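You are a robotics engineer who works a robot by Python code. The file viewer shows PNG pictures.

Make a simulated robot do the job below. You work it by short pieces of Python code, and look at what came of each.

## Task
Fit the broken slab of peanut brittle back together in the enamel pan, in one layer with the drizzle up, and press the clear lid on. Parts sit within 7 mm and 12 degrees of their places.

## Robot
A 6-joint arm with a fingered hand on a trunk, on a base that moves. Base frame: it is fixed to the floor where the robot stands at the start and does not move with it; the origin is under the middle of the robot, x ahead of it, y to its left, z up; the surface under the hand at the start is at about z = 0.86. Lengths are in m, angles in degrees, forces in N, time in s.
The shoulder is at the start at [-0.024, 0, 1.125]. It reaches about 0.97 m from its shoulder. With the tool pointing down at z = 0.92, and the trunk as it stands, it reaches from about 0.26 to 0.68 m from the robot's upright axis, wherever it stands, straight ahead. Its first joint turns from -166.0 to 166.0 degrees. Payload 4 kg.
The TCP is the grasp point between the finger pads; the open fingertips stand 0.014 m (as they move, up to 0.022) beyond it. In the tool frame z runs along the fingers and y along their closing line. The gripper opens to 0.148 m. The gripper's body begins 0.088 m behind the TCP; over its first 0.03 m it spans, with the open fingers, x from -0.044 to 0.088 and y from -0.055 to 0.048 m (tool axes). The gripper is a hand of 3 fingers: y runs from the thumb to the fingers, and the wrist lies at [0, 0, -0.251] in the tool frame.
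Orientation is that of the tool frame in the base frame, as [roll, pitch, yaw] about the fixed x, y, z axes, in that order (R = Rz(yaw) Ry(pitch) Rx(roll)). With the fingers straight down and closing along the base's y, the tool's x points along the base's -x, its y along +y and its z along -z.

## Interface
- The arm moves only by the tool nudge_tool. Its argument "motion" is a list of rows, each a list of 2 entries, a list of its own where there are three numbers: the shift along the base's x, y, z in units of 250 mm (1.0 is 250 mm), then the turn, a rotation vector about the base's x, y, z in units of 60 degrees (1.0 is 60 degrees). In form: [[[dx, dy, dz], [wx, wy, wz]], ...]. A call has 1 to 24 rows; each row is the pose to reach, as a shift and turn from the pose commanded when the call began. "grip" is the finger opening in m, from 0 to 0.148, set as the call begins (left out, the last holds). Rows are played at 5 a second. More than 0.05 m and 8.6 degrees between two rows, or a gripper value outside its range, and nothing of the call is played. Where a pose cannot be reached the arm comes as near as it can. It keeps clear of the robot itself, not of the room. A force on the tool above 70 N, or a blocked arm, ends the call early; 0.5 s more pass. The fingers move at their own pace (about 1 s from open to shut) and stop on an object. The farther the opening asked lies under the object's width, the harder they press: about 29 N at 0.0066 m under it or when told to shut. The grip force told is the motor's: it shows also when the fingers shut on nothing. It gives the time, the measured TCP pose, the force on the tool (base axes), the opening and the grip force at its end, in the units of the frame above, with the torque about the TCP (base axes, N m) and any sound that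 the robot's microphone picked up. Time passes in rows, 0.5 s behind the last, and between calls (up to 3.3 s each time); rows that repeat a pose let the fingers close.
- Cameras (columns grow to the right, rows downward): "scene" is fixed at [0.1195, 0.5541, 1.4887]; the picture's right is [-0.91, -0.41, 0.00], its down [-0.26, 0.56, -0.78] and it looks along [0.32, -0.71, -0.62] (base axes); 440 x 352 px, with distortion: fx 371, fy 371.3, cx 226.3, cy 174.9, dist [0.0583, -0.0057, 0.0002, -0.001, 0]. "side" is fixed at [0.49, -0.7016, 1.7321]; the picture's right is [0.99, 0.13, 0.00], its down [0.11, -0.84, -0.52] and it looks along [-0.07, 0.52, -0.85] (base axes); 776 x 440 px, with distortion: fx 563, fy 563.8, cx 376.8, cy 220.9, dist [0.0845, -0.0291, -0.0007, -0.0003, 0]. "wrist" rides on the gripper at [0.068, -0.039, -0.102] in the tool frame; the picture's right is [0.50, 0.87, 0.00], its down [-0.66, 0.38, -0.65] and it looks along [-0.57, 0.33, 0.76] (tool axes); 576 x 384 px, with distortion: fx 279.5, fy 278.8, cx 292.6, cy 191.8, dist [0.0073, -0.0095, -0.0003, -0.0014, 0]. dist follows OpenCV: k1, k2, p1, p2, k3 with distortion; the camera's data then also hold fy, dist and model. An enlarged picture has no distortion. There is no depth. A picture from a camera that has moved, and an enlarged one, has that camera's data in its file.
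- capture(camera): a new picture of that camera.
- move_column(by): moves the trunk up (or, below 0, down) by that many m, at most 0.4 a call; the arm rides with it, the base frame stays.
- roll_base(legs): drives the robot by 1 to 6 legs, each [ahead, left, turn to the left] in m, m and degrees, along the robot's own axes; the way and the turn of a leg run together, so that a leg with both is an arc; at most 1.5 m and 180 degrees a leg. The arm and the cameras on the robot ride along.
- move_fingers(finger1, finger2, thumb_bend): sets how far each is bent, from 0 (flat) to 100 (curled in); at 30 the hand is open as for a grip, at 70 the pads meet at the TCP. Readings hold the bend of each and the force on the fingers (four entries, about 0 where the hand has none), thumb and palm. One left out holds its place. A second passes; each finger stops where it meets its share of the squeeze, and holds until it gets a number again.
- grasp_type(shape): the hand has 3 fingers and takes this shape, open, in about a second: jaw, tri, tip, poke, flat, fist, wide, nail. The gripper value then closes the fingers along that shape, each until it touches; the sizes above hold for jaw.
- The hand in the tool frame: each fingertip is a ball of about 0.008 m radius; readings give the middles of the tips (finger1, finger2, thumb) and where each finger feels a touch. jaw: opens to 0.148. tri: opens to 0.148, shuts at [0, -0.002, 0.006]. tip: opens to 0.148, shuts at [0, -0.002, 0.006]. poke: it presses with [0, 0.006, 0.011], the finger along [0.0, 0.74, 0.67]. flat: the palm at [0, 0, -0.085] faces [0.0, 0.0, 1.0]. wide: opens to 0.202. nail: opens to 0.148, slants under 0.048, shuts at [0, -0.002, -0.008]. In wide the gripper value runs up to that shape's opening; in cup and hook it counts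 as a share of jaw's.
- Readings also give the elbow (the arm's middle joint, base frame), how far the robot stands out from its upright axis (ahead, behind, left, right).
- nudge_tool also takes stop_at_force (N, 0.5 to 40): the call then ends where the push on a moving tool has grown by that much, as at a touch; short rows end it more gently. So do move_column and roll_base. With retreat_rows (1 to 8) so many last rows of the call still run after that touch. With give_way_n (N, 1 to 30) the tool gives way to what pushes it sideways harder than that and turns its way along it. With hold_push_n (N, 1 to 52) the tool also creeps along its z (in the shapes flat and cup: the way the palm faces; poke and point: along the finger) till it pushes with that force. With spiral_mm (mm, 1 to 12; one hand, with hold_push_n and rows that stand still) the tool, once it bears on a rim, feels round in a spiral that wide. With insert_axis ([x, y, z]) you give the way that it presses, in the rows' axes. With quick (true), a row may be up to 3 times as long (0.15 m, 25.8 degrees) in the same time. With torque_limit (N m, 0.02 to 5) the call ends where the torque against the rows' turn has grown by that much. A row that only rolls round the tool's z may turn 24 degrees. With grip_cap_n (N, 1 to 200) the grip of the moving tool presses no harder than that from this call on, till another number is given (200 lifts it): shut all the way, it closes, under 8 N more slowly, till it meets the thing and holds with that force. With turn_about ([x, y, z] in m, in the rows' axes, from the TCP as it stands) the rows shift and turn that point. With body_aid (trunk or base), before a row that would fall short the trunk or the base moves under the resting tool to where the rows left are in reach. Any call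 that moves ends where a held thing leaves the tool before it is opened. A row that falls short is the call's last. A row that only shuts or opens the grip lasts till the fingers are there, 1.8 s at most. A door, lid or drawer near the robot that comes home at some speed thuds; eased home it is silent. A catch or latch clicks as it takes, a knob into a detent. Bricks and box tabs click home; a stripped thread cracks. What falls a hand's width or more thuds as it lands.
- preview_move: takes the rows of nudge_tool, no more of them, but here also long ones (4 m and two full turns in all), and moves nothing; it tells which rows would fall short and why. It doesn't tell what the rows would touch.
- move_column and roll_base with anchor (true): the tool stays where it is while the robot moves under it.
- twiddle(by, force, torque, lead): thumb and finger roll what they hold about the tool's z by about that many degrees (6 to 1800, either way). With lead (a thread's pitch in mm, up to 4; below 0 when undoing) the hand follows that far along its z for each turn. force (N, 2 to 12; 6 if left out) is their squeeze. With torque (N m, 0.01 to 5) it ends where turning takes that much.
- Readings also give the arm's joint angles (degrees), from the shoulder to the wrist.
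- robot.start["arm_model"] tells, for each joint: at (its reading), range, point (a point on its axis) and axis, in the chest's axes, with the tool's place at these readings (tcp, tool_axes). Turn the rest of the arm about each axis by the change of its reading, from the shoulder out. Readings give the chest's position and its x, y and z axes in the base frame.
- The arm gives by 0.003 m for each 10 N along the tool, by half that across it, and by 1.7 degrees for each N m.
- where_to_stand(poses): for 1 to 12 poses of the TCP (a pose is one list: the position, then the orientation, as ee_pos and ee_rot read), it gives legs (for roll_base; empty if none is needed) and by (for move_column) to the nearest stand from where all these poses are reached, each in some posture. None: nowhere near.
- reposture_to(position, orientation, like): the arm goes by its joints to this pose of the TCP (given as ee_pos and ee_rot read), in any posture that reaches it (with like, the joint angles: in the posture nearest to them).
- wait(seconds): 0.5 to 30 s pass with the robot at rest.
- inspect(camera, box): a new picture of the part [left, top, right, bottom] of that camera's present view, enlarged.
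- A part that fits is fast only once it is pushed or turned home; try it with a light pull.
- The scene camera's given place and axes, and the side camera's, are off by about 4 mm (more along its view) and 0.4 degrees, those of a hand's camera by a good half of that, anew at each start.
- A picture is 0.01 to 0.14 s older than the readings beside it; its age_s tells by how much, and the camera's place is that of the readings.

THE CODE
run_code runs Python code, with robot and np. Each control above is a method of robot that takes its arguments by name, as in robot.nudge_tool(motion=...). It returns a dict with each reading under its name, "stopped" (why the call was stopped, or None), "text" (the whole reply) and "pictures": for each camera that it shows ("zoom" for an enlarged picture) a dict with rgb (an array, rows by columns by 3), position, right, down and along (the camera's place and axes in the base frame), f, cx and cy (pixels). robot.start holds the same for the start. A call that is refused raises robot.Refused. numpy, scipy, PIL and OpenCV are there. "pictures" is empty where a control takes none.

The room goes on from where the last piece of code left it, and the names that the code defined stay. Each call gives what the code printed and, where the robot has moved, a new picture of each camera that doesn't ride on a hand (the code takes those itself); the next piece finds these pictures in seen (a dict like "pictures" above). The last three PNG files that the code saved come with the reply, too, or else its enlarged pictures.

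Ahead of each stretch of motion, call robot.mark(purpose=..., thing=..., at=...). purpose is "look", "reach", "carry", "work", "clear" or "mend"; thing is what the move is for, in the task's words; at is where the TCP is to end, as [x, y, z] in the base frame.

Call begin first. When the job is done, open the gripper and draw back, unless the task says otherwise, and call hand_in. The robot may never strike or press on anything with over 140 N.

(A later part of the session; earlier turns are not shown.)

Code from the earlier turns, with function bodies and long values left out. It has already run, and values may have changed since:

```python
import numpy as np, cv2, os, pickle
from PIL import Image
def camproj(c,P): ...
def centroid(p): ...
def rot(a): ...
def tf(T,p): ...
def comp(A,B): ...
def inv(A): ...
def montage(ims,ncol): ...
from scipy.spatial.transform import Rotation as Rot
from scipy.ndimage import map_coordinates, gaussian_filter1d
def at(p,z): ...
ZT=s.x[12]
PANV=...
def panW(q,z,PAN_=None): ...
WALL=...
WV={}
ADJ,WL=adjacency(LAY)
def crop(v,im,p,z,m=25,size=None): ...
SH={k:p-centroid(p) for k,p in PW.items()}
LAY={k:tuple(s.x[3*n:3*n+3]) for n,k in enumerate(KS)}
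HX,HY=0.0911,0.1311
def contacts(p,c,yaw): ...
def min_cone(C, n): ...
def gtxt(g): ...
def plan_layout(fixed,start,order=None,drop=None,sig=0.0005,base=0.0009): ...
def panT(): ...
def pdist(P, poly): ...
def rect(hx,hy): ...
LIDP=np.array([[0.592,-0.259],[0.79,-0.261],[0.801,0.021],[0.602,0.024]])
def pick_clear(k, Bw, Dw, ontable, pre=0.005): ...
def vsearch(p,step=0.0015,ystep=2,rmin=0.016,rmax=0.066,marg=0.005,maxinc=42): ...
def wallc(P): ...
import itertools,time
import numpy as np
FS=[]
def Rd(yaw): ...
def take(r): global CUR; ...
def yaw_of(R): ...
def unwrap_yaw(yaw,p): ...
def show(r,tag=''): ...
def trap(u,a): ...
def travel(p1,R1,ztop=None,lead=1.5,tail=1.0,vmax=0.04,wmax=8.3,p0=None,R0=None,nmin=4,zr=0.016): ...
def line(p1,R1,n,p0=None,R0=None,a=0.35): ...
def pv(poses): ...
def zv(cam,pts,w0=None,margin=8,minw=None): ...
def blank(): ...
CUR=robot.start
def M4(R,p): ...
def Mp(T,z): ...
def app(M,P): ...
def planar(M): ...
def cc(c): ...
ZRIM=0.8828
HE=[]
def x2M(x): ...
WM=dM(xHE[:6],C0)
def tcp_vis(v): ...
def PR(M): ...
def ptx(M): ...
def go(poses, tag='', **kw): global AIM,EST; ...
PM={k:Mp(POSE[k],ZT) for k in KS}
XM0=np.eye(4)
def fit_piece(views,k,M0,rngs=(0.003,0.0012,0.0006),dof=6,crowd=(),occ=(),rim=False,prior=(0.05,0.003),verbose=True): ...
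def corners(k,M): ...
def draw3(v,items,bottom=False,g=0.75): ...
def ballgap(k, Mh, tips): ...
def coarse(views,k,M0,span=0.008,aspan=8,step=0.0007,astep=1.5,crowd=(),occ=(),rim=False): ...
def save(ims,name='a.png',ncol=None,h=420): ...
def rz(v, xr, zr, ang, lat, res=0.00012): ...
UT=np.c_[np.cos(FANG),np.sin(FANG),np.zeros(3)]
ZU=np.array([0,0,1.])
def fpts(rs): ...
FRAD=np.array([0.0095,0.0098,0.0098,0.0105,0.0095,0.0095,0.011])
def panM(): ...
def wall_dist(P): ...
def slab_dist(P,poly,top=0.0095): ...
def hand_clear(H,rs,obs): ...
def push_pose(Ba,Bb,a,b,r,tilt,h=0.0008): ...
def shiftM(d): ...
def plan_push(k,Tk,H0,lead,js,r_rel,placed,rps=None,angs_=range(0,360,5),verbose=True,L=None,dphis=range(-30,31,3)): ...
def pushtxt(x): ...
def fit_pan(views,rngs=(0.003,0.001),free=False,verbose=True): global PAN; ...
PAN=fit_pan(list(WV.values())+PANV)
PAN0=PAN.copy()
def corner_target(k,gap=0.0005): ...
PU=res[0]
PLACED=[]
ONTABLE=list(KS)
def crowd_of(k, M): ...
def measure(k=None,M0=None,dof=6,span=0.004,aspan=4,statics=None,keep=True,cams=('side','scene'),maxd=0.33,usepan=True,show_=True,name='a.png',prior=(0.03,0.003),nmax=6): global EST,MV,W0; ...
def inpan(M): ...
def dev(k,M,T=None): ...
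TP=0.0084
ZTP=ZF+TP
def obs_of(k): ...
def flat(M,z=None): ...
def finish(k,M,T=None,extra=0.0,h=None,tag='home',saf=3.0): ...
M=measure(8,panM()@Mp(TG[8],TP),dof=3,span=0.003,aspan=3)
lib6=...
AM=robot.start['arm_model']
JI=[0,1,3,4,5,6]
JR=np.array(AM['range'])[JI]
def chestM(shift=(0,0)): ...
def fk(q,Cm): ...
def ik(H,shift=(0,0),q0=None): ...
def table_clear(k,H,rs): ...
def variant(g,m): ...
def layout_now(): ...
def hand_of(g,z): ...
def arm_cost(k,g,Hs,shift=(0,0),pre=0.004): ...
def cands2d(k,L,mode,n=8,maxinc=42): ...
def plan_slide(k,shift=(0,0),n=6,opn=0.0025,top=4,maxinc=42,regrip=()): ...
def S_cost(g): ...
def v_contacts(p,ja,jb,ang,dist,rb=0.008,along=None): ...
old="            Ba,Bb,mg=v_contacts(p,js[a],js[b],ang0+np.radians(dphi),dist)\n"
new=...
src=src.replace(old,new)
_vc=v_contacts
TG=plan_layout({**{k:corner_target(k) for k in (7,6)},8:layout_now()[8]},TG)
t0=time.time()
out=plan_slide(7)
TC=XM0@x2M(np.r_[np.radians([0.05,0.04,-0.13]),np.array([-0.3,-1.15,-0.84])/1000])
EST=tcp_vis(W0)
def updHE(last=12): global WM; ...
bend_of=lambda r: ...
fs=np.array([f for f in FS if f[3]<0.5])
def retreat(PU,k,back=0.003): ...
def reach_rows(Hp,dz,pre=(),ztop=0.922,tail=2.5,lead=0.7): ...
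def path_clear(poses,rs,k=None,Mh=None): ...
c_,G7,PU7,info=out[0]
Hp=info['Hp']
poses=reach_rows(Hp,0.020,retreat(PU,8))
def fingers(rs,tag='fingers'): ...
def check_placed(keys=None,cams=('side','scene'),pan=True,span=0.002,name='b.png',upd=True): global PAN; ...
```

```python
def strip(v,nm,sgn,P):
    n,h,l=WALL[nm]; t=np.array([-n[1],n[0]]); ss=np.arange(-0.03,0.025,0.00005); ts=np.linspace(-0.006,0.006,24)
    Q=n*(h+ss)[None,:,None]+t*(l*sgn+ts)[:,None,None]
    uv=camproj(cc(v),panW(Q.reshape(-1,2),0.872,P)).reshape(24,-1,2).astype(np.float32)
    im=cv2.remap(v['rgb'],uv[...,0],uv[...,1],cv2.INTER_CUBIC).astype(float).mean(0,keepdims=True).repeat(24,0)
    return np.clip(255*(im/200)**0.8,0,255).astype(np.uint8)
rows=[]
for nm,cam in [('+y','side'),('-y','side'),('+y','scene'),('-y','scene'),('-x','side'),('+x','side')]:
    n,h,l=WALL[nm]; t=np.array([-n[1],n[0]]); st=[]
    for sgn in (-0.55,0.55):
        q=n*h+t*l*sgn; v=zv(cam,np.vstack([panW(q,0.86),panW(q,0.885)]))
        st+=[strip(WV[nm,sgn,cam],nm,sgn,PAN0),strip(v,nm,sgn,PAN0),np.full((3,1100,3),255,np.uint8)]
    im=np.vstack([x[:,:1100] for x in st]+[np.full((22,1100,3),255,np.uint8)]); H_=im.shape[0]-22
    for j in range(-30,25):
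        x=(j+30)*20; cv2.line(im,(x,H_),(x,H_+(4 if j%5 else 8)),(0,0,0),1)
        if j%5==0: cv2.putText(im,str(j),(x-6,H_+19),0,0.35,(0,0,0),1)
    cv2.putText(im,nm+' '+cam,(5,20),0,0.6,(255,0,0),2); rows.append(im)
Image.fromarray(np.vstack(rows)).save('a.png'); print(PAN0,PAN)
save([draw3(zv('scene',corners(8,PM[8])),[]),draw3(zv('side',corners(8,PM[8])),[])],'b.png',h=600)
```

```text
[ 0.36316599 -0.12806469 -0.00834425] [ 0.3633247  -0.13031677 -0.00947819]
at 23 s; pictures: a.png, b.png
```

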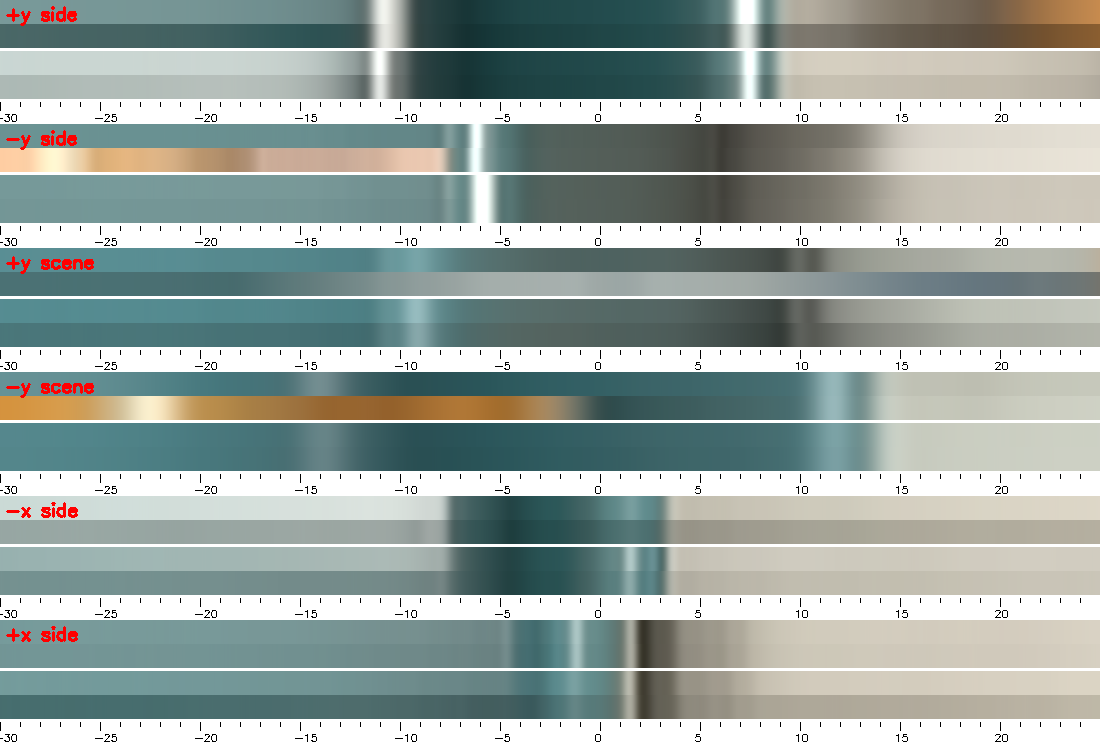

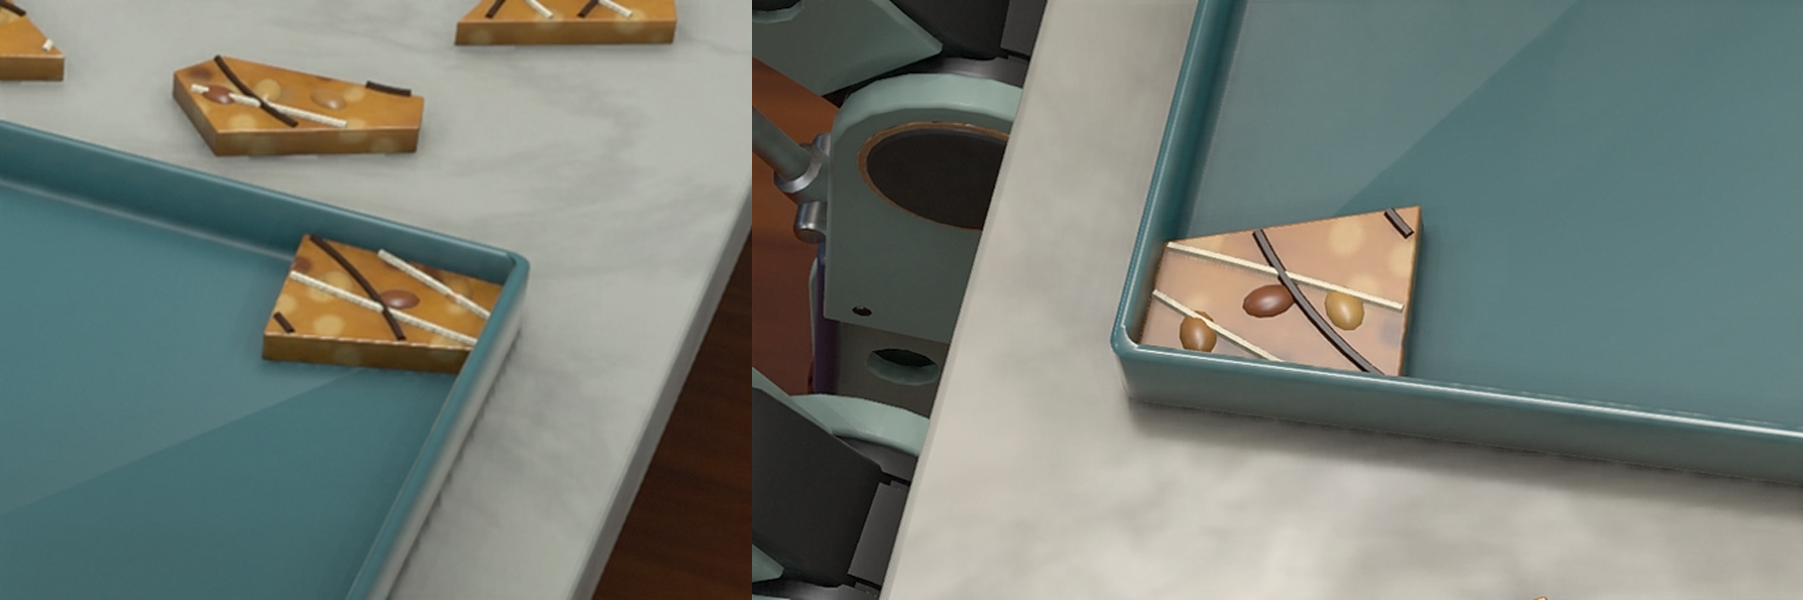

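```python
import inspect as _i
def chan(v,kind):
    key='_'+kind
    if key not in v:
        im=v['rgb'].astype(np.float32)
        if kind=='sil': x=im[...,0]-1.1*im[...,2]
        elif kind=='R': x=im[...,0]
        elif kind=='tealc': x=np.clip(0.5*(im[...,1]+im[...,2])-im[...,0]-4,0,45)
        v[key]=x
    return v[key]
def find_edge(v,A,B,nout,kind,rng,sign=-1,ns=16,lo=0.12,hi=0.88,minc=6,sig=1.0,ok=None,last=False):
    c=cc(v); ts=np.linspace(lo,hi,ns); Pm=A+np.outer(ts,B-A)
    if ((Pm-c['position'])@c['along']).min()<0.02: return None
    uv=camproj(c,Pm); d=uv[-1]-uv[0]; L=np.linalg.norm(d)
    if L<8: return None
    d/=L; n=np.array([d[1],-d[0]]); mid=Pm[ns//2]
    if (camproj(c,mid+0.001*nout)-camproj(c,mid))@n<0: n=-n
    scale=c['f']/((mid-c['position'])@c['along']); R=max(2.0,rng*scale); sig=max(sig,0.00012*scale)
    ss=np.arange(-R-4*sig,R+4*sig+0.01,0.25); im=chan(v,kind); h,w=im.shape; res=[]
    for t,u,pm in zip(ts,uv,Pm):
        if u[0]<R+5 or u[1]<R+5 or u[0]>w-R-6 or u[1]>h-R-6: continue
        if ok is not None and not ok(pm): continue
        q=u+np.array([-1.5,0,1.5])[:,None,None]*d+ss[None,:,None]*n; pr=map_coordinates(im,[q[...,1],q[...,0]],order=1).mean(0)
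        g=sign*gaussian_filter1d(pr,4*sig,order=1)*4; g2=g.copy(); g2[abs(ss)>R]=-1e9; i=int(np.argmax(g2))
        if last:
            pk=[j for j in range(1,len(g)-1) if g2[j]>0.4*g2[i] and g[j]>=g[j-1] and g[j]>g[j+1]]
            if pk: i=pk[-1]
        if g[i]*2.5*sig<minc or abs(ss[i])>R-0.3: continue
        res.append((t,ss[i],u+ss[i]*n))
    if len(res)<4: return None
    T=np.array([r[0] for r in res]); S=np.array([r[1] for r in res]); tol=max(0.7,0.00012*scale)
    a,b=np.triu_indices(len(T),2); m=(S[b]-S[a])/(T[b]-T[a]); e=abs(S[None]-S[a,None]-m[:,None]*(T[None]-T[a,None]))
    sc=np.maximum(0,1-(e/tol)**2).sum(1); inl=e[sc.argmax()]<tol
    if inl.sum()<max(4,0.4*len(T)): return None
    pf=np.polyfit(T[inl],S[inl],1); t2=np.array([T[inl].min(),T[inl].max()]); t2=t2.mean()+(t2-t2.mean())*0.8
    return camproj(c,A+np.outer(t2,B-A))+np.outer(np.polyval(pf,t2),n),inl.sum()/ns
src=open('lib3.py').read(); old="r=find_edge(v,A+off,B+off,no,'R',rng,sign=1,ns=14,lo=0.03,hi=0.97,minc=20,ok=ok)"; assert old in src
src=src.replace(old,"r=find_edge(v,A+off,B+off,no,'tealc',rng,ns=14,lo=0.03,hi=0.97,minc=8,ok=ok,last=True)"); open('lib3.py','w').write(src); exec(src); _vc=v_contacts
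PAN=PAN0.copy()
fit_pan(list(WV.values())+PANV,free=True); P=fit_pan(list(WV.values())+PANV); PAN=P; PAN0=P.copy(); print(PAN)
check_placed(upd=False,name=None); check_placed(pan=False,name=None)
q=tf(inpan(PM[8]),SH[8]); print(np.round(np.c_[HX-q[:,0],HY-q[:,1]]*1000,2)); blank()
```

```text
pan: n 81 sides [0, 1, 2, 3] res 0.032 moved [ 0.12  0.16 -0.01] [-0.28 -0.12 -0.31]
pan: n 82 sides [0, 1, 2, 3] res 0.116 moved [-0.28 -0.13 -0.01] []
[ 0.36288219 -0.12819466 -0.00853046]
pan: n 31 sides [0, 1, 2, 3] res 0.294 moved [ 0.71  0.19 -0.05] []
8 dev [-0.23 -0.34 -0.13] change [ 0.    0.   -0.02] n 7 [0, 1, 2, 3] res 0.06/0.39 
8 dev [-0.23 -0.35 -0.12] change [ 0.   -0.01 -0.01] n 7 [0, 1, 2, 3] res 0.07/0.39 
[[57.42  0.96]
 [53.41 46.31]
 [ 0.6  29.67]
 [ 0.6   0.96]]
at 23 s; pictures: z.png
```

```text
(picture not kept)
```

```python
HX,HY=0.0909,0.1310; ZRIM=0.8825; PAN=np.array([0.36329,-0.12790,-0.0085]); PAN0=PAN.copy()
check_placed(upd=False,name=None)
print(CUR['fingertips'])
v=robot.capture(camera='wrist')['pictures']['wrist']; v['name']='wrist'
vl=robot.inspect(camera='wrist',box=[20,40,290,220])['pictures']['zoom']; vr=robot.inspect(camera='wrist',box=[300,40,570,220])['pictures']['zoom']
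Image.fromarray(np.hstack([rz(vl,(0.03,0.09),(-0.06,0.03),np.radians(270),0.0095,0.00018),rz(vr,(0.03,0.09),(-0.06,0.03),np.radians(30),0.0095,0.00018)])).save('a.png')
tips=app(Hp,np.array(CUR['fingertips'])); print(pdist(tips[:,:2],tf(planar(PM[7]),SH[7]))*1000)
```

```text
pan: n 31 sides [0, 1, 2, 3] res 0.042 moved [ 0.06 -0.04 -0.03] []
8 dev [ 0.18 -0.05 -0.13] change [ 0.    0.   -0.01] n 7 [0, 1, 2, 3] res 0.06/0.38 
[[0.044, 0.0258, 0.0081], [-0.0183, 0.0098, 0.0054], [0.0003, -0.0573, 0.0066]]
[ 5.18064924 12.18605219 10.38294654]
at 23 s; pictures: a.png
```

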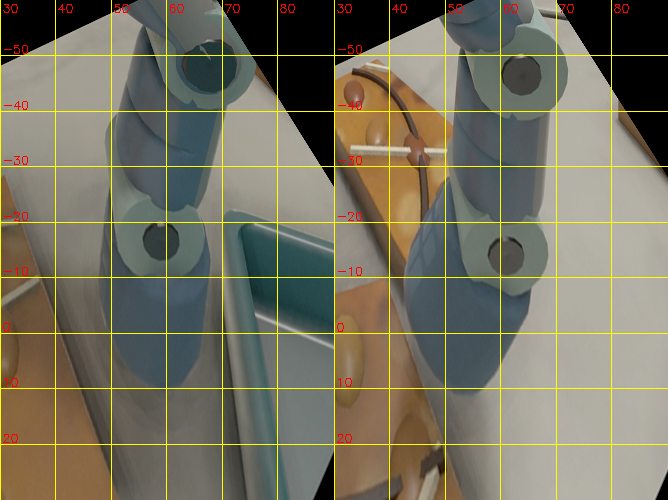

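```python
r=fingers(G7['r']+0.004); print(r['text'])
```

```text
fingers t 23.9 pos [0.4178, 0.0806, 0.8948] rot [-179.7, 0.2, -164.2] F [0.3, 0.7, -0.3] w 0.0881 gf 0.1 bend [42.0, 63.0, 43.0] r [59.6 20.7 59.9] z [5.9 5.6 6.5] ff [0.0, 0.0, 0.0, 0.0, 0.0, 0.0] j7 -92.7 
   asked r [58.4 20.1 58.4] bend [42.7 63.4 42.8]
time: 23.9
ee_pos: [0.4178, 0.0806, 0.8948]
ee_rot: [-179.7, 0.2, -164.2]
force: [0.3, 0.7, -0.3]
mean force: [-0.05, -0.49, -0.2]
moment: [0.04, 0.0, 0.0]
width: 0.0881
grasp_force: 0.1
shape: fingers
bend: [42.0, 63.0, 43.0]
finger forces: [0.0, 0.0, 0.0, 0.0, 0.0, 0.0]
fingertips: [[0.0517, 0.0297, 0.0059], [-0.0183, 0.0097, 0.0056], [-0.0003, -0.0599, 0.0065]]
joint angles: [-10.5, 25.3, 0.0, 115.7, -3.2, 31.4, -92.7]
elbow: [0.2085, 0.0331, 1.4217]
trunk travel left (down, up): [-0.275, 0.042]
robot x, y, heading: [0.0007, 0.001, 0.1]
stands out: [0.471, 0.278, 0.353, 0.26]
chest position: [-0.0539, -0.0003, 1.1296]
chest axes: [[0.9912, 0.0, -0.1322], [0.0, 1.0, 0.0], [0.1322, 0.0, 0.9912]]
at 24 s; pictures: scene, side
```

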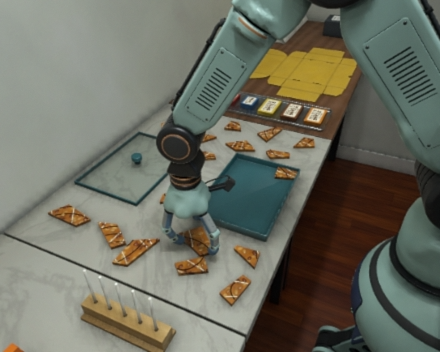

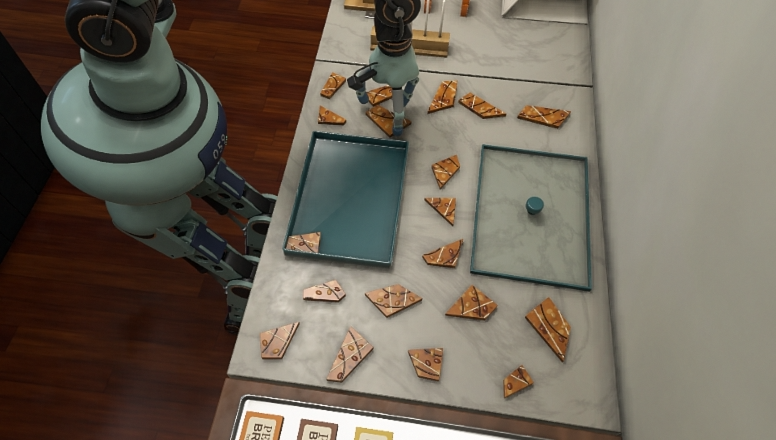

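```python
def descend(H1,n=5,saf=3.0,tag='down',**kw):
    p0,R0=PR(EST); p1,R1=PR(H1); rv=(R1*R0.inv()).as_rotvec(); out=[]
    for i,q in enumerate(trap(np.arange(1,n+1)/n,0.4)):
        s=min(1,(i+1)/2); out.append((np.r_[p0[:2]+(p1[:2]-p0[:2])*s,p0[2]+(p1[2]-p0[2])*q],Rot.from_rotvec(rv*s)*R0))
    if saf: kw['stop_at_force']=saf
    return go(out,tag,**kw)
measure(show_=False)
r=descend(Hp)
measure(show_=False); print(ballgap(7,np.linalg.inv(EST)@PM[7],np.array(CUR['fingertips'])))
```

```text
hand [418.58  81.33 894.65] yaw -164.12 tilt [-0.32 -0.19] | -aim [ 2.21  0.99 -0.67] [-0.32 -0.19 -0.46] | -read [0.4 0.3 0.1] | st [7, 2, 3, 4] n 19+[0, 0] res 0.04/0.24 sd [0.08 0.08 0.12]
down t 25.2 pos [0.4125, 0.0783, 0.8764] rot [179.8, 0.1, -163.7] F [-0.1, -0.3, 0.3] w 0.0881 gf 0.1 bend [42.0, 63.0, 43.0] r [59.6 20.7 59.9] z [5.9 5.6 6.5] ff [0.0, 0.0, 0.0, 0.1, 0.0, 0.0] j7 -94.2 
hand [415.41  80.19 875.92] yaw -163.60 tilt [0.23 0.03] | -aim [-0.96 -0.15  0.6 ] [0.23 0.03 0.06] | -read [ 1.7  0.6 -0.1] | st [7, 2, 3, 4] n 18+[0, 0] res 0.04/0.19 sd [0.06 0.07 0.1 ]
(array([13.08, 11.59, 12.35]), array([0.98, 1.25, 0.06]))
at 25 s; pictures: scene, side, 410_zoom.png, 411_zoom.png, 412_zoom.png
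```

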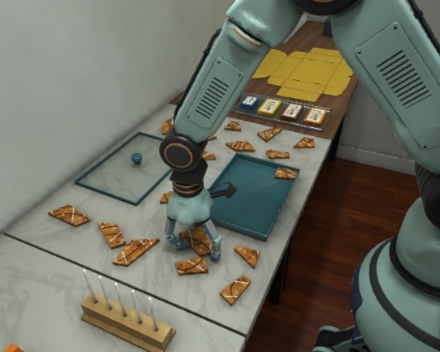

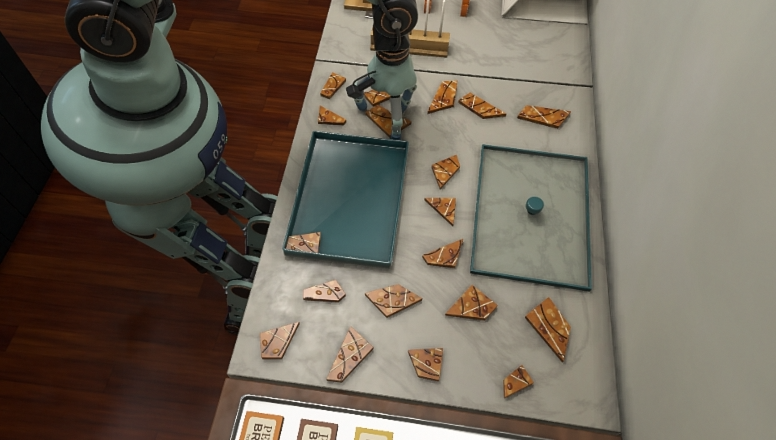

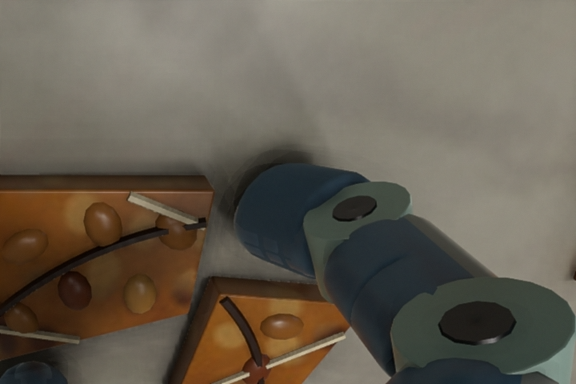

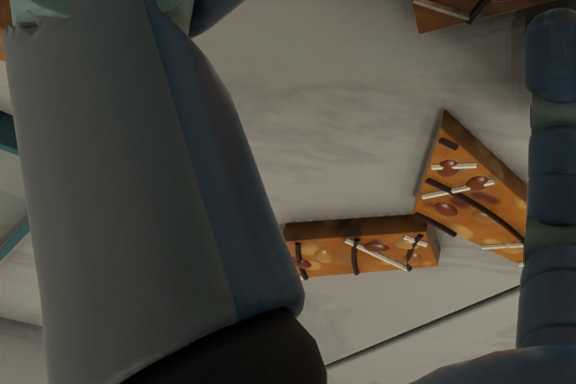

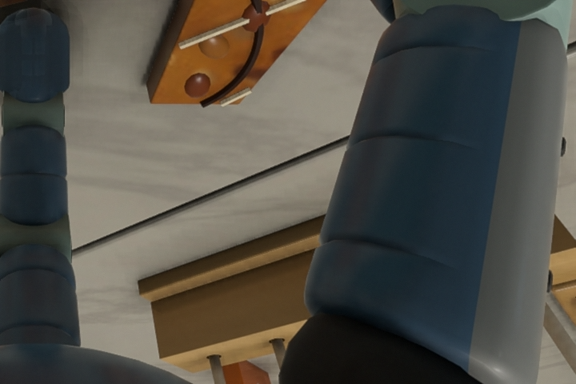

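```python
r=fingers(G7['r']-0.005,'close')
M=measure(7,PM[7],span=0.007,aspan=7); Mh=np.linalg.inv(EST)@M
def inhand(k,Mh): print('in hand',np.round(Mh[:3,3]*1000,2),np.round(Rot.from_matrix(Mh[:3,:3]).as_euler('xyz',degrees=True),2),'tips',ballgap(k,Mh,np.array(CUR['fingertips'])))
inhand(7,Mh); print('shift',np.round((M-PM[7])[:3,3]*1000,2))
```

```text
close t 26.4 pos [0.4136, 0.0788, 0.8768] rot [179.8, 0.2, -163.7] F [0.6, -0.8, 3.4] w 0.0753 gf 7.3 bend [46.0, 64.0, 47.0] r [53.5 17.  49.9] z [5.8 6.9 6.1] ff [4.4, 5.2, 0.1, 0.1, 5.3, 0.0] j7 -94.2 
   asked r [49.4 11.1 49.4] bend [47.6 68.3 47.6]
hand [415.48  79.92 876.59] yaw -163.62 tilt [ 0.26 -0.08] | -aim [-0.89 -0.41  1.26] [ 0.26 -0.08  0.03] | -read [0.6 0.1 0.3] | st [2, 3, 4] n 12+[5, 11] res 0.02/0.14 sd [0.08 0.11 0.14]
 piece 7: ztop 869.20 tilt [-0.35  0.28] sd [0.23 0.17 0.11 0.08 0.06 0.09]
in hand [ 8.74 -7.33  7.33] [ 179.39   -0.35 -162.83] tips (array([5.29, 6.11, 5.89]), array([1.48, 0.78, 0.95]))
shift [-0.36  2.64  0.07]
at 26 s; pictures: scene, side, a.png
```

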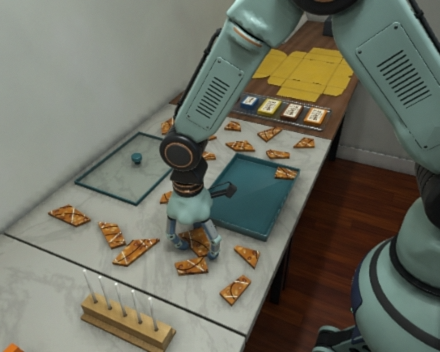

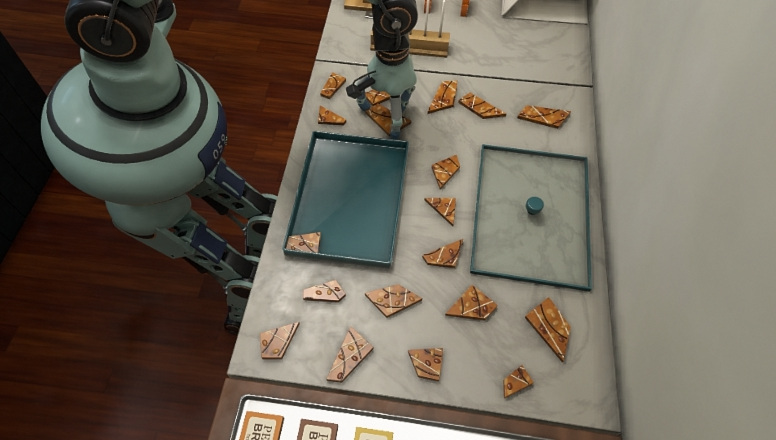

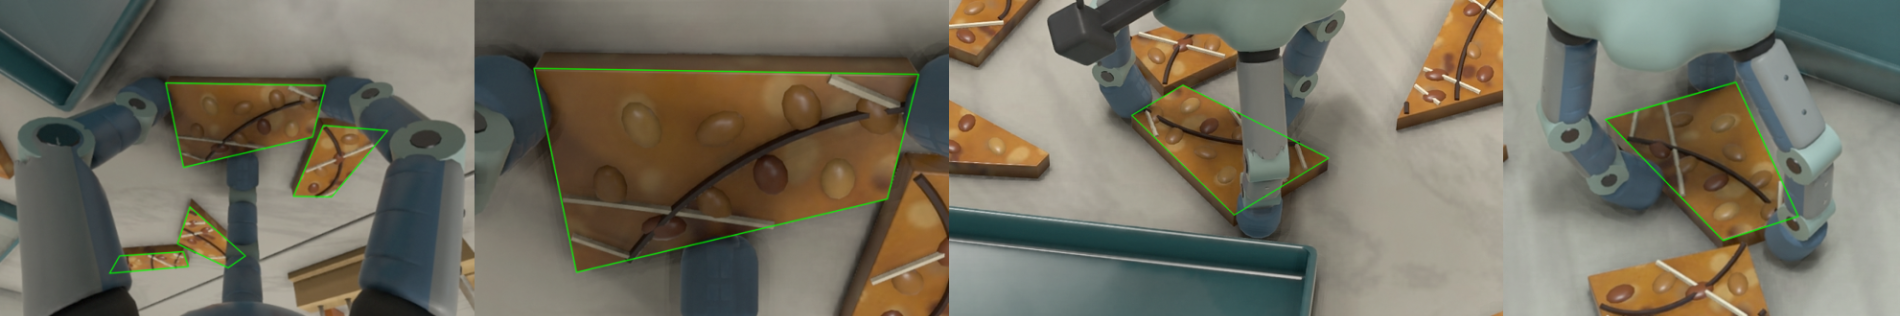

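```python
def replan_push(k,Mh,lead,a0,opn=0.002,equal=False,regrip=(),span=30):
    Mf=Mp((0,0,0),0); H=Mp(TG[k],TP)@np.linalg.inv(Mh); H0=M4(Rd(yaw_of(PR(H)[1])),H[:3,3]); ct=contacts(tf(TG[k],SH[k]),H0[:2,3],np.radians(yaw_of(PR(H0)[1])))
    rel=np.full(3,ct['r'].max()+opn*0.6) if equal else ct['r']+opn
    print('touch radii',np.round(ct['r']*1000,1),ct['j'],'marg',np.round(ct['marg']*1000),'release',np.round(rel*1000,1))
    res=plan_push(k,TG[k],H0,lead,ct['j'],rel,PLACED,L=layout_now(),angs_=range(a0-span,a0+span+1,5),rps=[rel]+[np.full(3,x) for x in regrip],verbose=False)
    print(pushtxt(res[0])); return H0,rel,res[0]
def carry(k,Hs,Mh,rs,dz=0.006,ztop=0.918,play_=True,tail=3):
    p1,R1=PR(Hs); p0,R0=PR(EST); path=travel(p1+[0,0,dz],R1,ztop=ztop,lead=2,tail=tail,p0=p0,R0=R0,zr=0.010)
    if len(path)>24: path=travel(p1+[0,0,dz],R1,ztop=ztop,lead=1.3,tail=1.3,p0=p0,R0=R0,zr=0.013,wmax=8.45)
    print(len(path),'clear',path_clear(path,rs,k,Mh))
    if not play_: return path
    robot.mark(purpose='carry',thing=f'piece of brittle ({k}) into the pan',at=[float(x) for x in p1])
    if k in ONTABLE: ONTABLE.remove(k)
    if len(path)>24: go(path[:20],'carry'); path=path[20:]
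    return go(path,'carry')
H0,rel,PU=replan_push(7,Mh,2,330)
Hs=panM()@shiftM(-PU['d']*PU['s'])@H0; print(ptx(Hs),ik(Hs)[0].round(),ik(panM()@PU['H'])[0].round())
path=carry(7,Hs,Mh,rel,play_=False); print(pv(path))
```

```text
touch radii [56.6 19.2 52.1] [3 2 1] marg [ 5. 37.  8.] release [58.6 21.2 54.1]
cost 31 rp [58.6 21.2 54.1] dphi -9 tilt 16 dir 335 s 26 cone 3 w 0.50 wall 3.0 obs 99.0 mid 1.6 mg 13 pc 11.4
[334.5  -41.88 880.47] yaw 60.33 tilt [ 0. -0.] [  7.  20. 132.   2.  21.  21.] [ 14.  22. 128.  21.  36.   7.]
23 clear [10 11 14 20 21 20 20 19 19 19 19 19 19 20 20 20 20 20 20 22 16  5  3]
every row is in reach
at 26 s; pictures: scene, side
```

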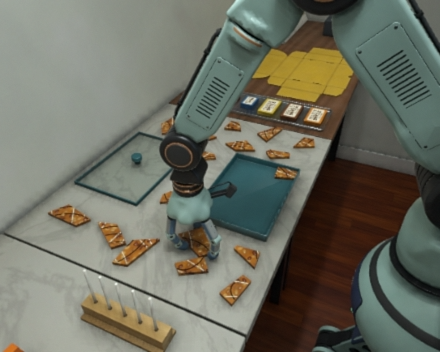

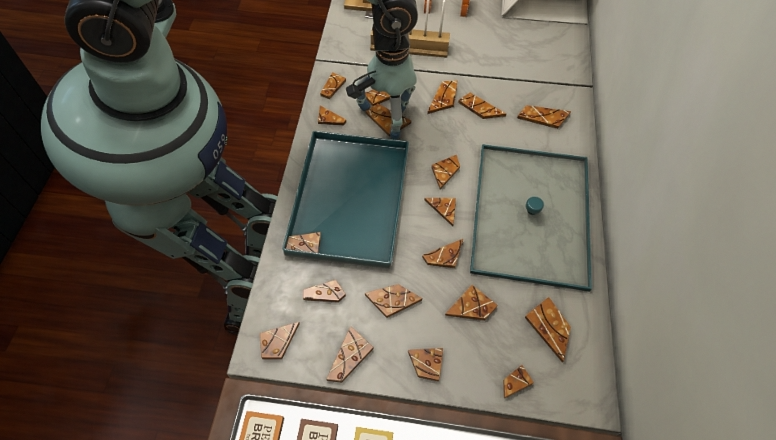

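```python
r=carry(7,Hs,Mh,rel)
M=measure(7,lambda E:E@Mh); Mh=np.linalg.inv(EST)@M; inhand(7,Mh); print(dev(7,M))
```

```text
23 clear [10 11 14 20 21 20 20 19 19 19 19 19 19 20 20 20 20 20 20 22 16  5  3]
carry t 31.5 pos [0.3336, -0.0447, 0.8861] rot [-179.9, -0.2, 60.4] F [-1.4, 0.7, 1.3] w 0.0744 gf 4.1 bend [46.0, 65.0, 47.0] r [52.6 15.3 49.9] z [6.1 7.2 6.1] ff [3.4, 1.3, 0.1, 0.0, 3.9, 0.0] j7 19.2 
hand [333.89 -40.64 886.85] yaw 60.65 tilt [ 0.28 -0.32] | -aim [-0.61  1.24  0.38] [ 0.28 -0.32  0.31] | -read [-0.3  2.2  0.7] | st [8, 10] n 10+[3, 5] res 0.05/0.18 sd [0.24 0.23 0.44]
 piece 7: ztop 878.39 tilt [6.86 2.49] sd [0.27 0.24 0.15 0.16 0.13 0.13]
in hand [10.81 -7.04  8.52] [ 173.35   -2.63 -163.9 ] tips (array([3.02, 5.2 , 6.92]), array([ 2.95,  4.62, -1.03]))
[-24.15   7.96   1.55]
at 31 s; pictures: scene, side, a.png
```

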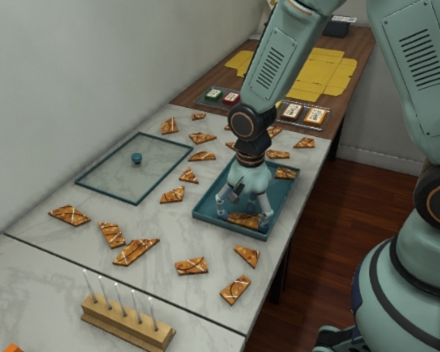

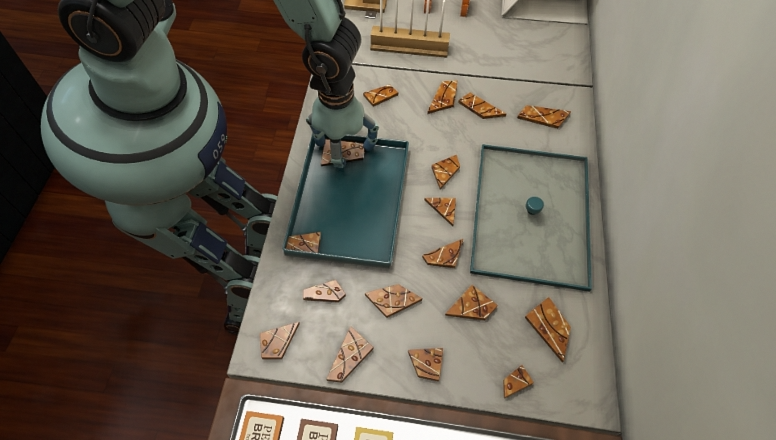

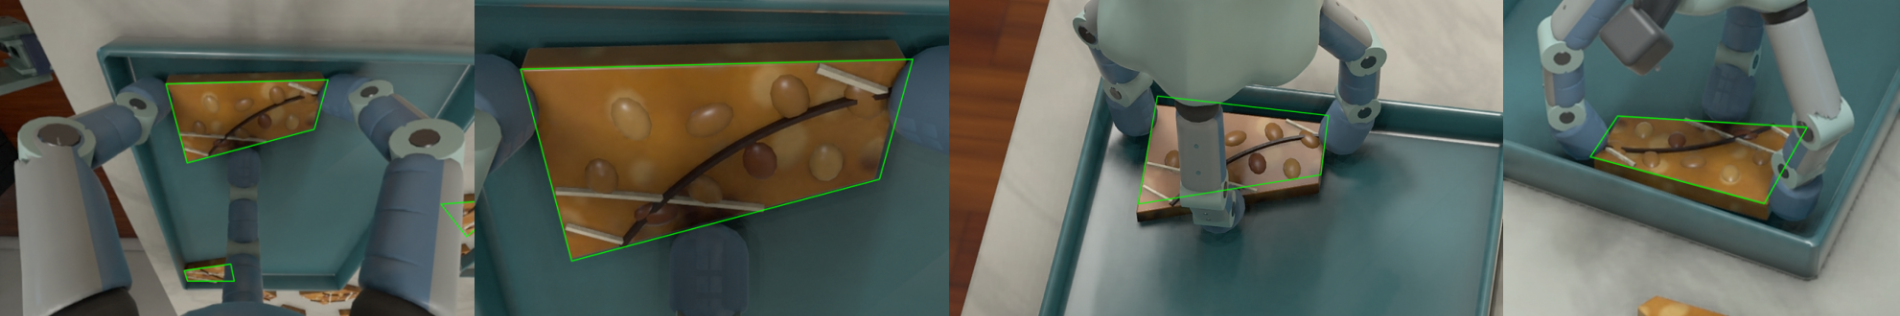

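```python
H1=Hs.copy(); H1[2,3]=0.8795
r=descend(H1,n=5,saf=4.0,tag='set')
M=measure(7,lambda E:Mp(planar(E@Mh),ZTP+0.0005),span=0.004); Mh=np.linalg.inv(EST)@M; inhand(7,Mh); print(dev(7,M))
```

```text
set t 32.8 pos [0.3334, -0.0448, 0.8862] rot [-179.3, 0.0, 60.3] F [-0.6, 0.3, 3.9] w 0.0689 gf 2.0 bend [48.0, 66.0, 49.0] r [48.6 14.5 48.6] z [6.4 7.7 6.9] ff [1.6, 0.3, 0.1, 0.0, 2.8, 0.1] j7 19.8 STOP stopped in row 4: the force on the tool changed by as much as was asked; the commanded pose now lies on the row's line, as far along as the tool got
hand [333.81 -42.8  885.98] yaw 60.32 tilt [0.28 0.33] | -aim [-0.69 -0.92  6.48] [ 0.28  0.33 -0.01] | -read [0.  0.6 0.1] | st [8] n 10+[5, 7] res 0.05/0.17 sd [0.13 0.15 0.2 ]
 piece 7: ztop 873.08 tilt [ 0.01 -0.1 ] sd [0.22 0.2  0.12 0.11 0.09 0.09]
in hand [  9.   -10.8   12.99] [-1.7951e+02 -1.3000e-01 -1.6343e+02] tips (array([2.94, 6.47, 1.83]), array([6.3 , 5.12, 6.42]))
[-19.87   9.84   0.58]
at 33 s; pictures: scene, side, a.png
```

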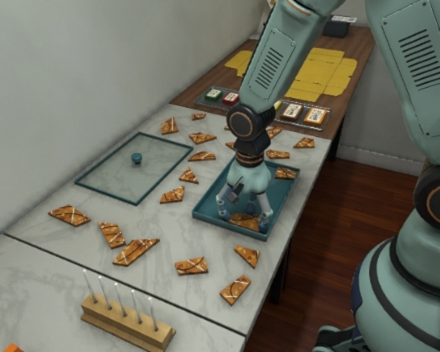

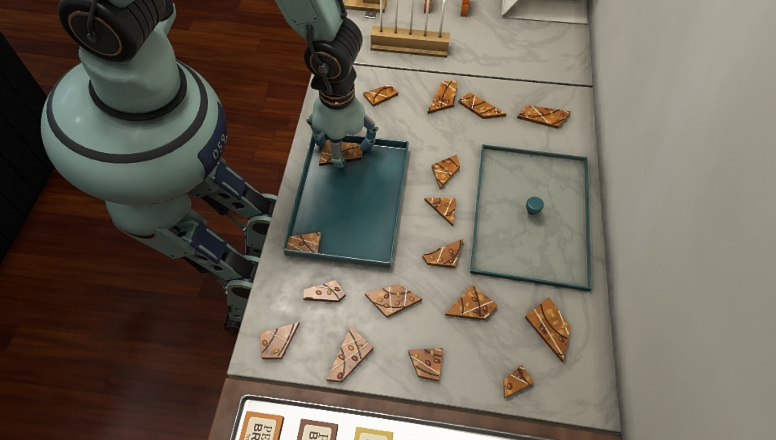

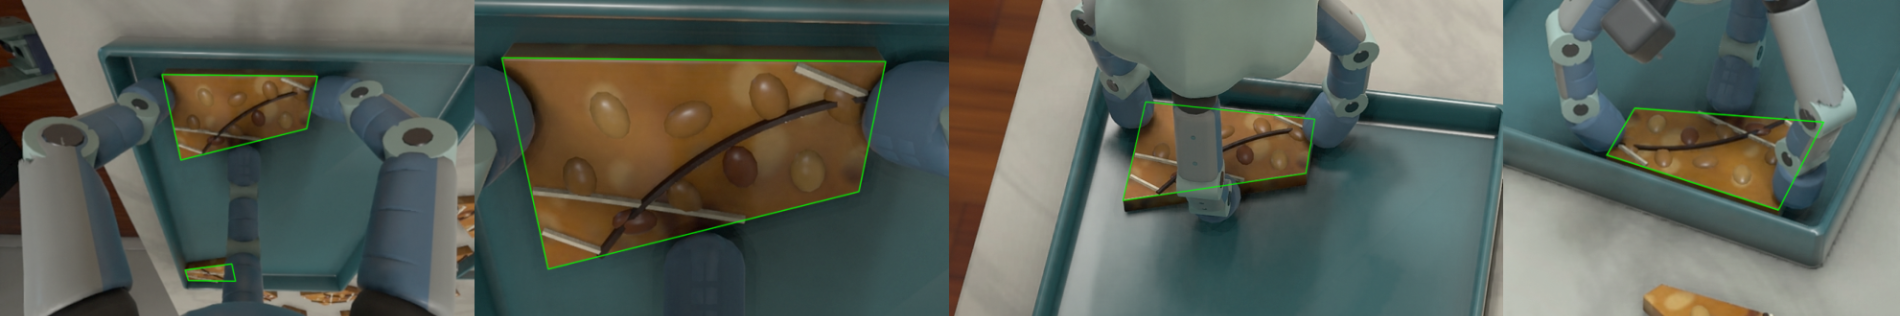

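```python
M=flat(M)
def push_rows2(k,M,PU,rs,short=0.007,nt=5,back=0.0015,h=0.0006,vstep=0.007,lift=0.0):
    """from the hand as it stands to the pushing pose, then along"""
    iP=np.linalg.inv(panM()); H=iP@EST; T=inpan(M); a,b=PU['a'],PU['b']; rs=np.broadcast_to(rs,3)
    B=app(H,UT*rs[:,None]+ZU*0.006); h0=max((B[a,2]+B[b,2])/2-0.008,0); B=B[:,:2]; X=comp(T,inv(TG[k])); d=np.array(TG[k][1:])-T[1:]; dist=np.linalg.norm(d); d/=dist
    A1,B1=tf(X,PU['Ba'])-d*back,tf(X,PU['Bb'])-d*back; out=[]
    for q in trap(np.arange(1,nt+1)/nt,0.25):
        if h0>0.003: u=np.clip(q/0.55,0,1); hh=h0+(h-h0)*np.clip((q-0.4)/0.6,0,1)
        else: u=np.clip((q-0.35)/0.65,0,1); hh=max(h,h0+(h-h0)*q)
        out.append(push_pose(B[a]+(A1-B[a])*u,B[b]+(B1-B[b])*u,a,b,rs,PU['tilt']*q,hh))
    A2,B2=PU['Ba']-d*short,PU['Bb']-d*short; n=max(3,int(np.ceil((dist-short)/vstep))+1); n0=len(out)
    for u in trap(np.arange(1,n+1)/n,0.35): out.append(push_pose(A1+(A2-A1)*u,B1+(B2-B1)*u,a,b,rs,PU['tilt'],h))
    obs=obs_of(k); p=tf(T,SH[k])
    cl=np.array([[hand_clear(x,rs,obs)[0].min(),min(0.099,hand_clear(x,rs,obs)[1].min())] for x in [H]+out])
    print('clear wall',np.round(cl[:,0]*1000,1),'laid',np.round(cl[:,1].min()*1000,1),'to piece',[np.round((slab_dist(app(x,fpts(rs)),p,0.0084)-FRAD).min(1)*1000,1).tolist() for x in [H]+out[:n0]])
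    PU['d']=d
    return [PR(panM()@x) for x in out]
poses=push_rows2(7,M,PU,rel)
```

```text
clear wall [2.6 2.  2.4 3.6 5.4 6.2 4.8 2.1 1.4 1.4] laid 99.0 to piece [[6.8, 6.8, 2.3], [6.3, 6.2, 3.8], [5.0, 4.8, 8.4], [2.7, 2.4, 10.7], [1.7, 1.4, 12.1], [1.5, 1.3, 12.7]]
at 33 s; pictures: none, as the robot has not moved
```

```python
robot.mark(purpose='work',thing='slide piece 7 into its corner of the pan',at=[float(x) for x in (panM()@PU['H'])[:3,3]])
r=fingers(rel-np.array([0.001,0,0.001]),'open')
M=measure(7,M,dof=3,span=0.003,aspan=3,show_=False); print(dev(7,M))
poses=push_rows2(7,M,PU,rel)
r=go(poses,'push',stop_at_force=6)
T=np.array(TG[7]); T[1:]-=PU['d']*0.007
M=measure(7,panM()@Mp(T,TP),dof=3,span=0.005,aspan=6); print(dev(7,M),ballgap(7,np.linalg.inv(EST)@M,np.array(CUR['fingertips'])))
```

```text
open t 34.0 pos [0.3334, -0.0434, 0.8856] rot [-179.8, 0.4, 60.2] F [-0.6, 0.5, -0.3] w 0.082 gf 0.5 bend [43.0, 62.0, 45.0] r [58.7 21.5 54.5] z [6.7 8.8 5.8] ff [0.0, 0.0, 0.0, 0.1, 0.1, 0.0] j7 21.1 
   asked r [57.6 21.2 53.1] bend [43.2 62.9 45.6]
hand [333.79 -42.78 884.94] yaw 60.34 tilt [-0.18  0.2 ] | -aim [-0.71 -0.9   5.44] [-0.18  0.2   0.01] | -read [-0.4  0.1 -0.7] | st [8, 10] n 10+[5, 7] res 0.05/0.17 sd [0.1  0.13 0.14]
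 piece 7: ztop 873.00 tilt [0. 0.] sd [0.1  0.07 0.08]
[-19.84   9.73   0.48]
clear wall [2.6 2.  2.  3.2 5.3 6.2 4.8 2.1 1.4 1.4] laid 99.0 to piece [[6.3, 6.6, 1.3], [5.8, 5.8, 3.0], [4.5, 4.3, 7.6], [2.4, 2.1, 10.1], [1.7, 1.4, 11.9], [1.5, 1.3, 12.7]]
push t 36.4 pos [0.3141, -0.0383, 0.8843] rot [-164.5, -4.1, 50.7] F [-0.1, -0.3, 0.9] w 0.0808 gf 0.8 bend [43.0, 62.0, 46.0] r [57.1 23.3 54.5] z [6.3 6.8 5.8] ff [1.7, 0.0, 0.0, 0.0, 0.1, 0.1] j7 6.8 
hand [314.17 -36.38 884.02] yaw 51.16 tilt [13.06  9.44] | -aim [1.22 0.34 0.9 ] [ 0.12  0.03 -0.18] | -read [-0.4  0.2  0. ] | st [] n 4+[4, 5] res 0.03/0.16 sd [0.12 0.16 0.18]
 piece 7: ztop 873.00 tilt [0. 0.] sd [0.12 0.09 0.13]
[-7.11  3.85  1.49] (array([6.9 , 8.35, 8.33]), array([ 1.2 , -0.2 , 20.03]))
at 36 s; pictures: scene, side, a.png
```

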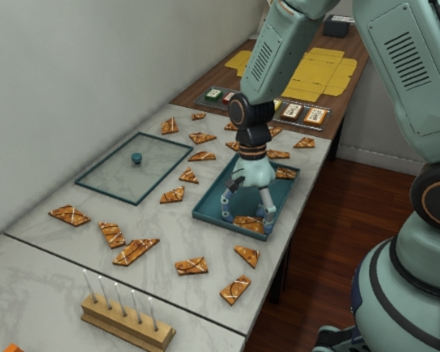

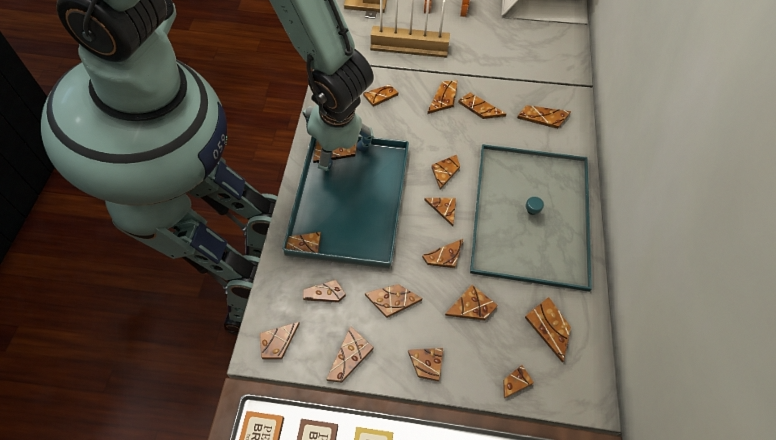

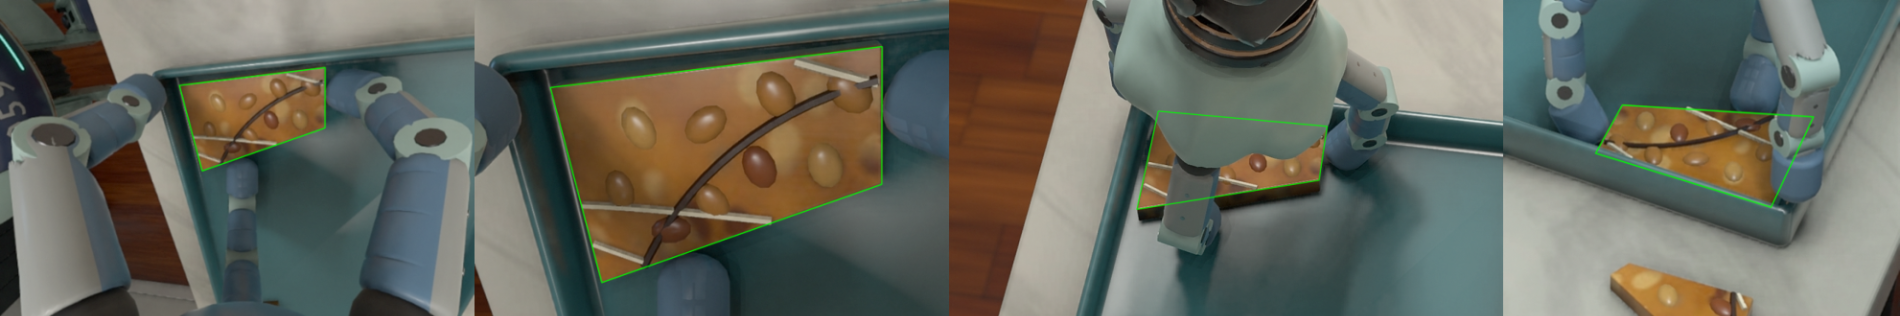

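```python
r=finish(7,M,h=0.0008)
M=measure(7,panM()@Mp(TG[7],TP),dof=3,span=0.003,aspan=3); print(dev(7,M))
def wallgaps(k,M):
    q=tf(inpan(M),SH[k]); return {(('x','y')[ax],sg):np.round([((HX,HY)[ax]-sg*q[(i+d)%len(q)][ax])*1000 for d in (0,1)],2).tolist() for a,i,ax,sg in WL if a==k}
print(wallgaps(7,M))
```

```text
home t 37.7 pos [0.3098, -0.0358, 0.884] rot [-164.6, -4.2, 49.6] F [-0.5, 0.2, 1.0] w 0.0804 gf 0.8 bend [43.0, 62.0, 46.0] r [58.7 23.3 54.5] z [6.8 6.8 5.8] ff [0.9, 0.0, 0.1, 0.0, 0.0, 0.1] j7 7.3 STOP stopped in row 4: the force on the tool changed by as much as was asked; the commanded pose now lies on the row's line, as far along as the tool got
hand [309.35 -33.87 883.42] yaw 50.18 tilt [12.98  9.16] | -aim [ 2.59 -1.45 -1.4 ] [-0.24 -0.06  0.52] | -read [-0.5  0.5 -0.2] | st [] n 4+[3, 6] res 0.02/0.12 sd [0.1  0.19 0.18]
 piece 7: ztop 873.00 tilt [0. 0.] sd [0.14 0.08 0.14]
[-2.17  0.27  0.47]
{('y', -1): [0.36, 0.96], ('x', 1): [2.29, 2.81]}
at 38 s; pictures: scene, side, a.png
```

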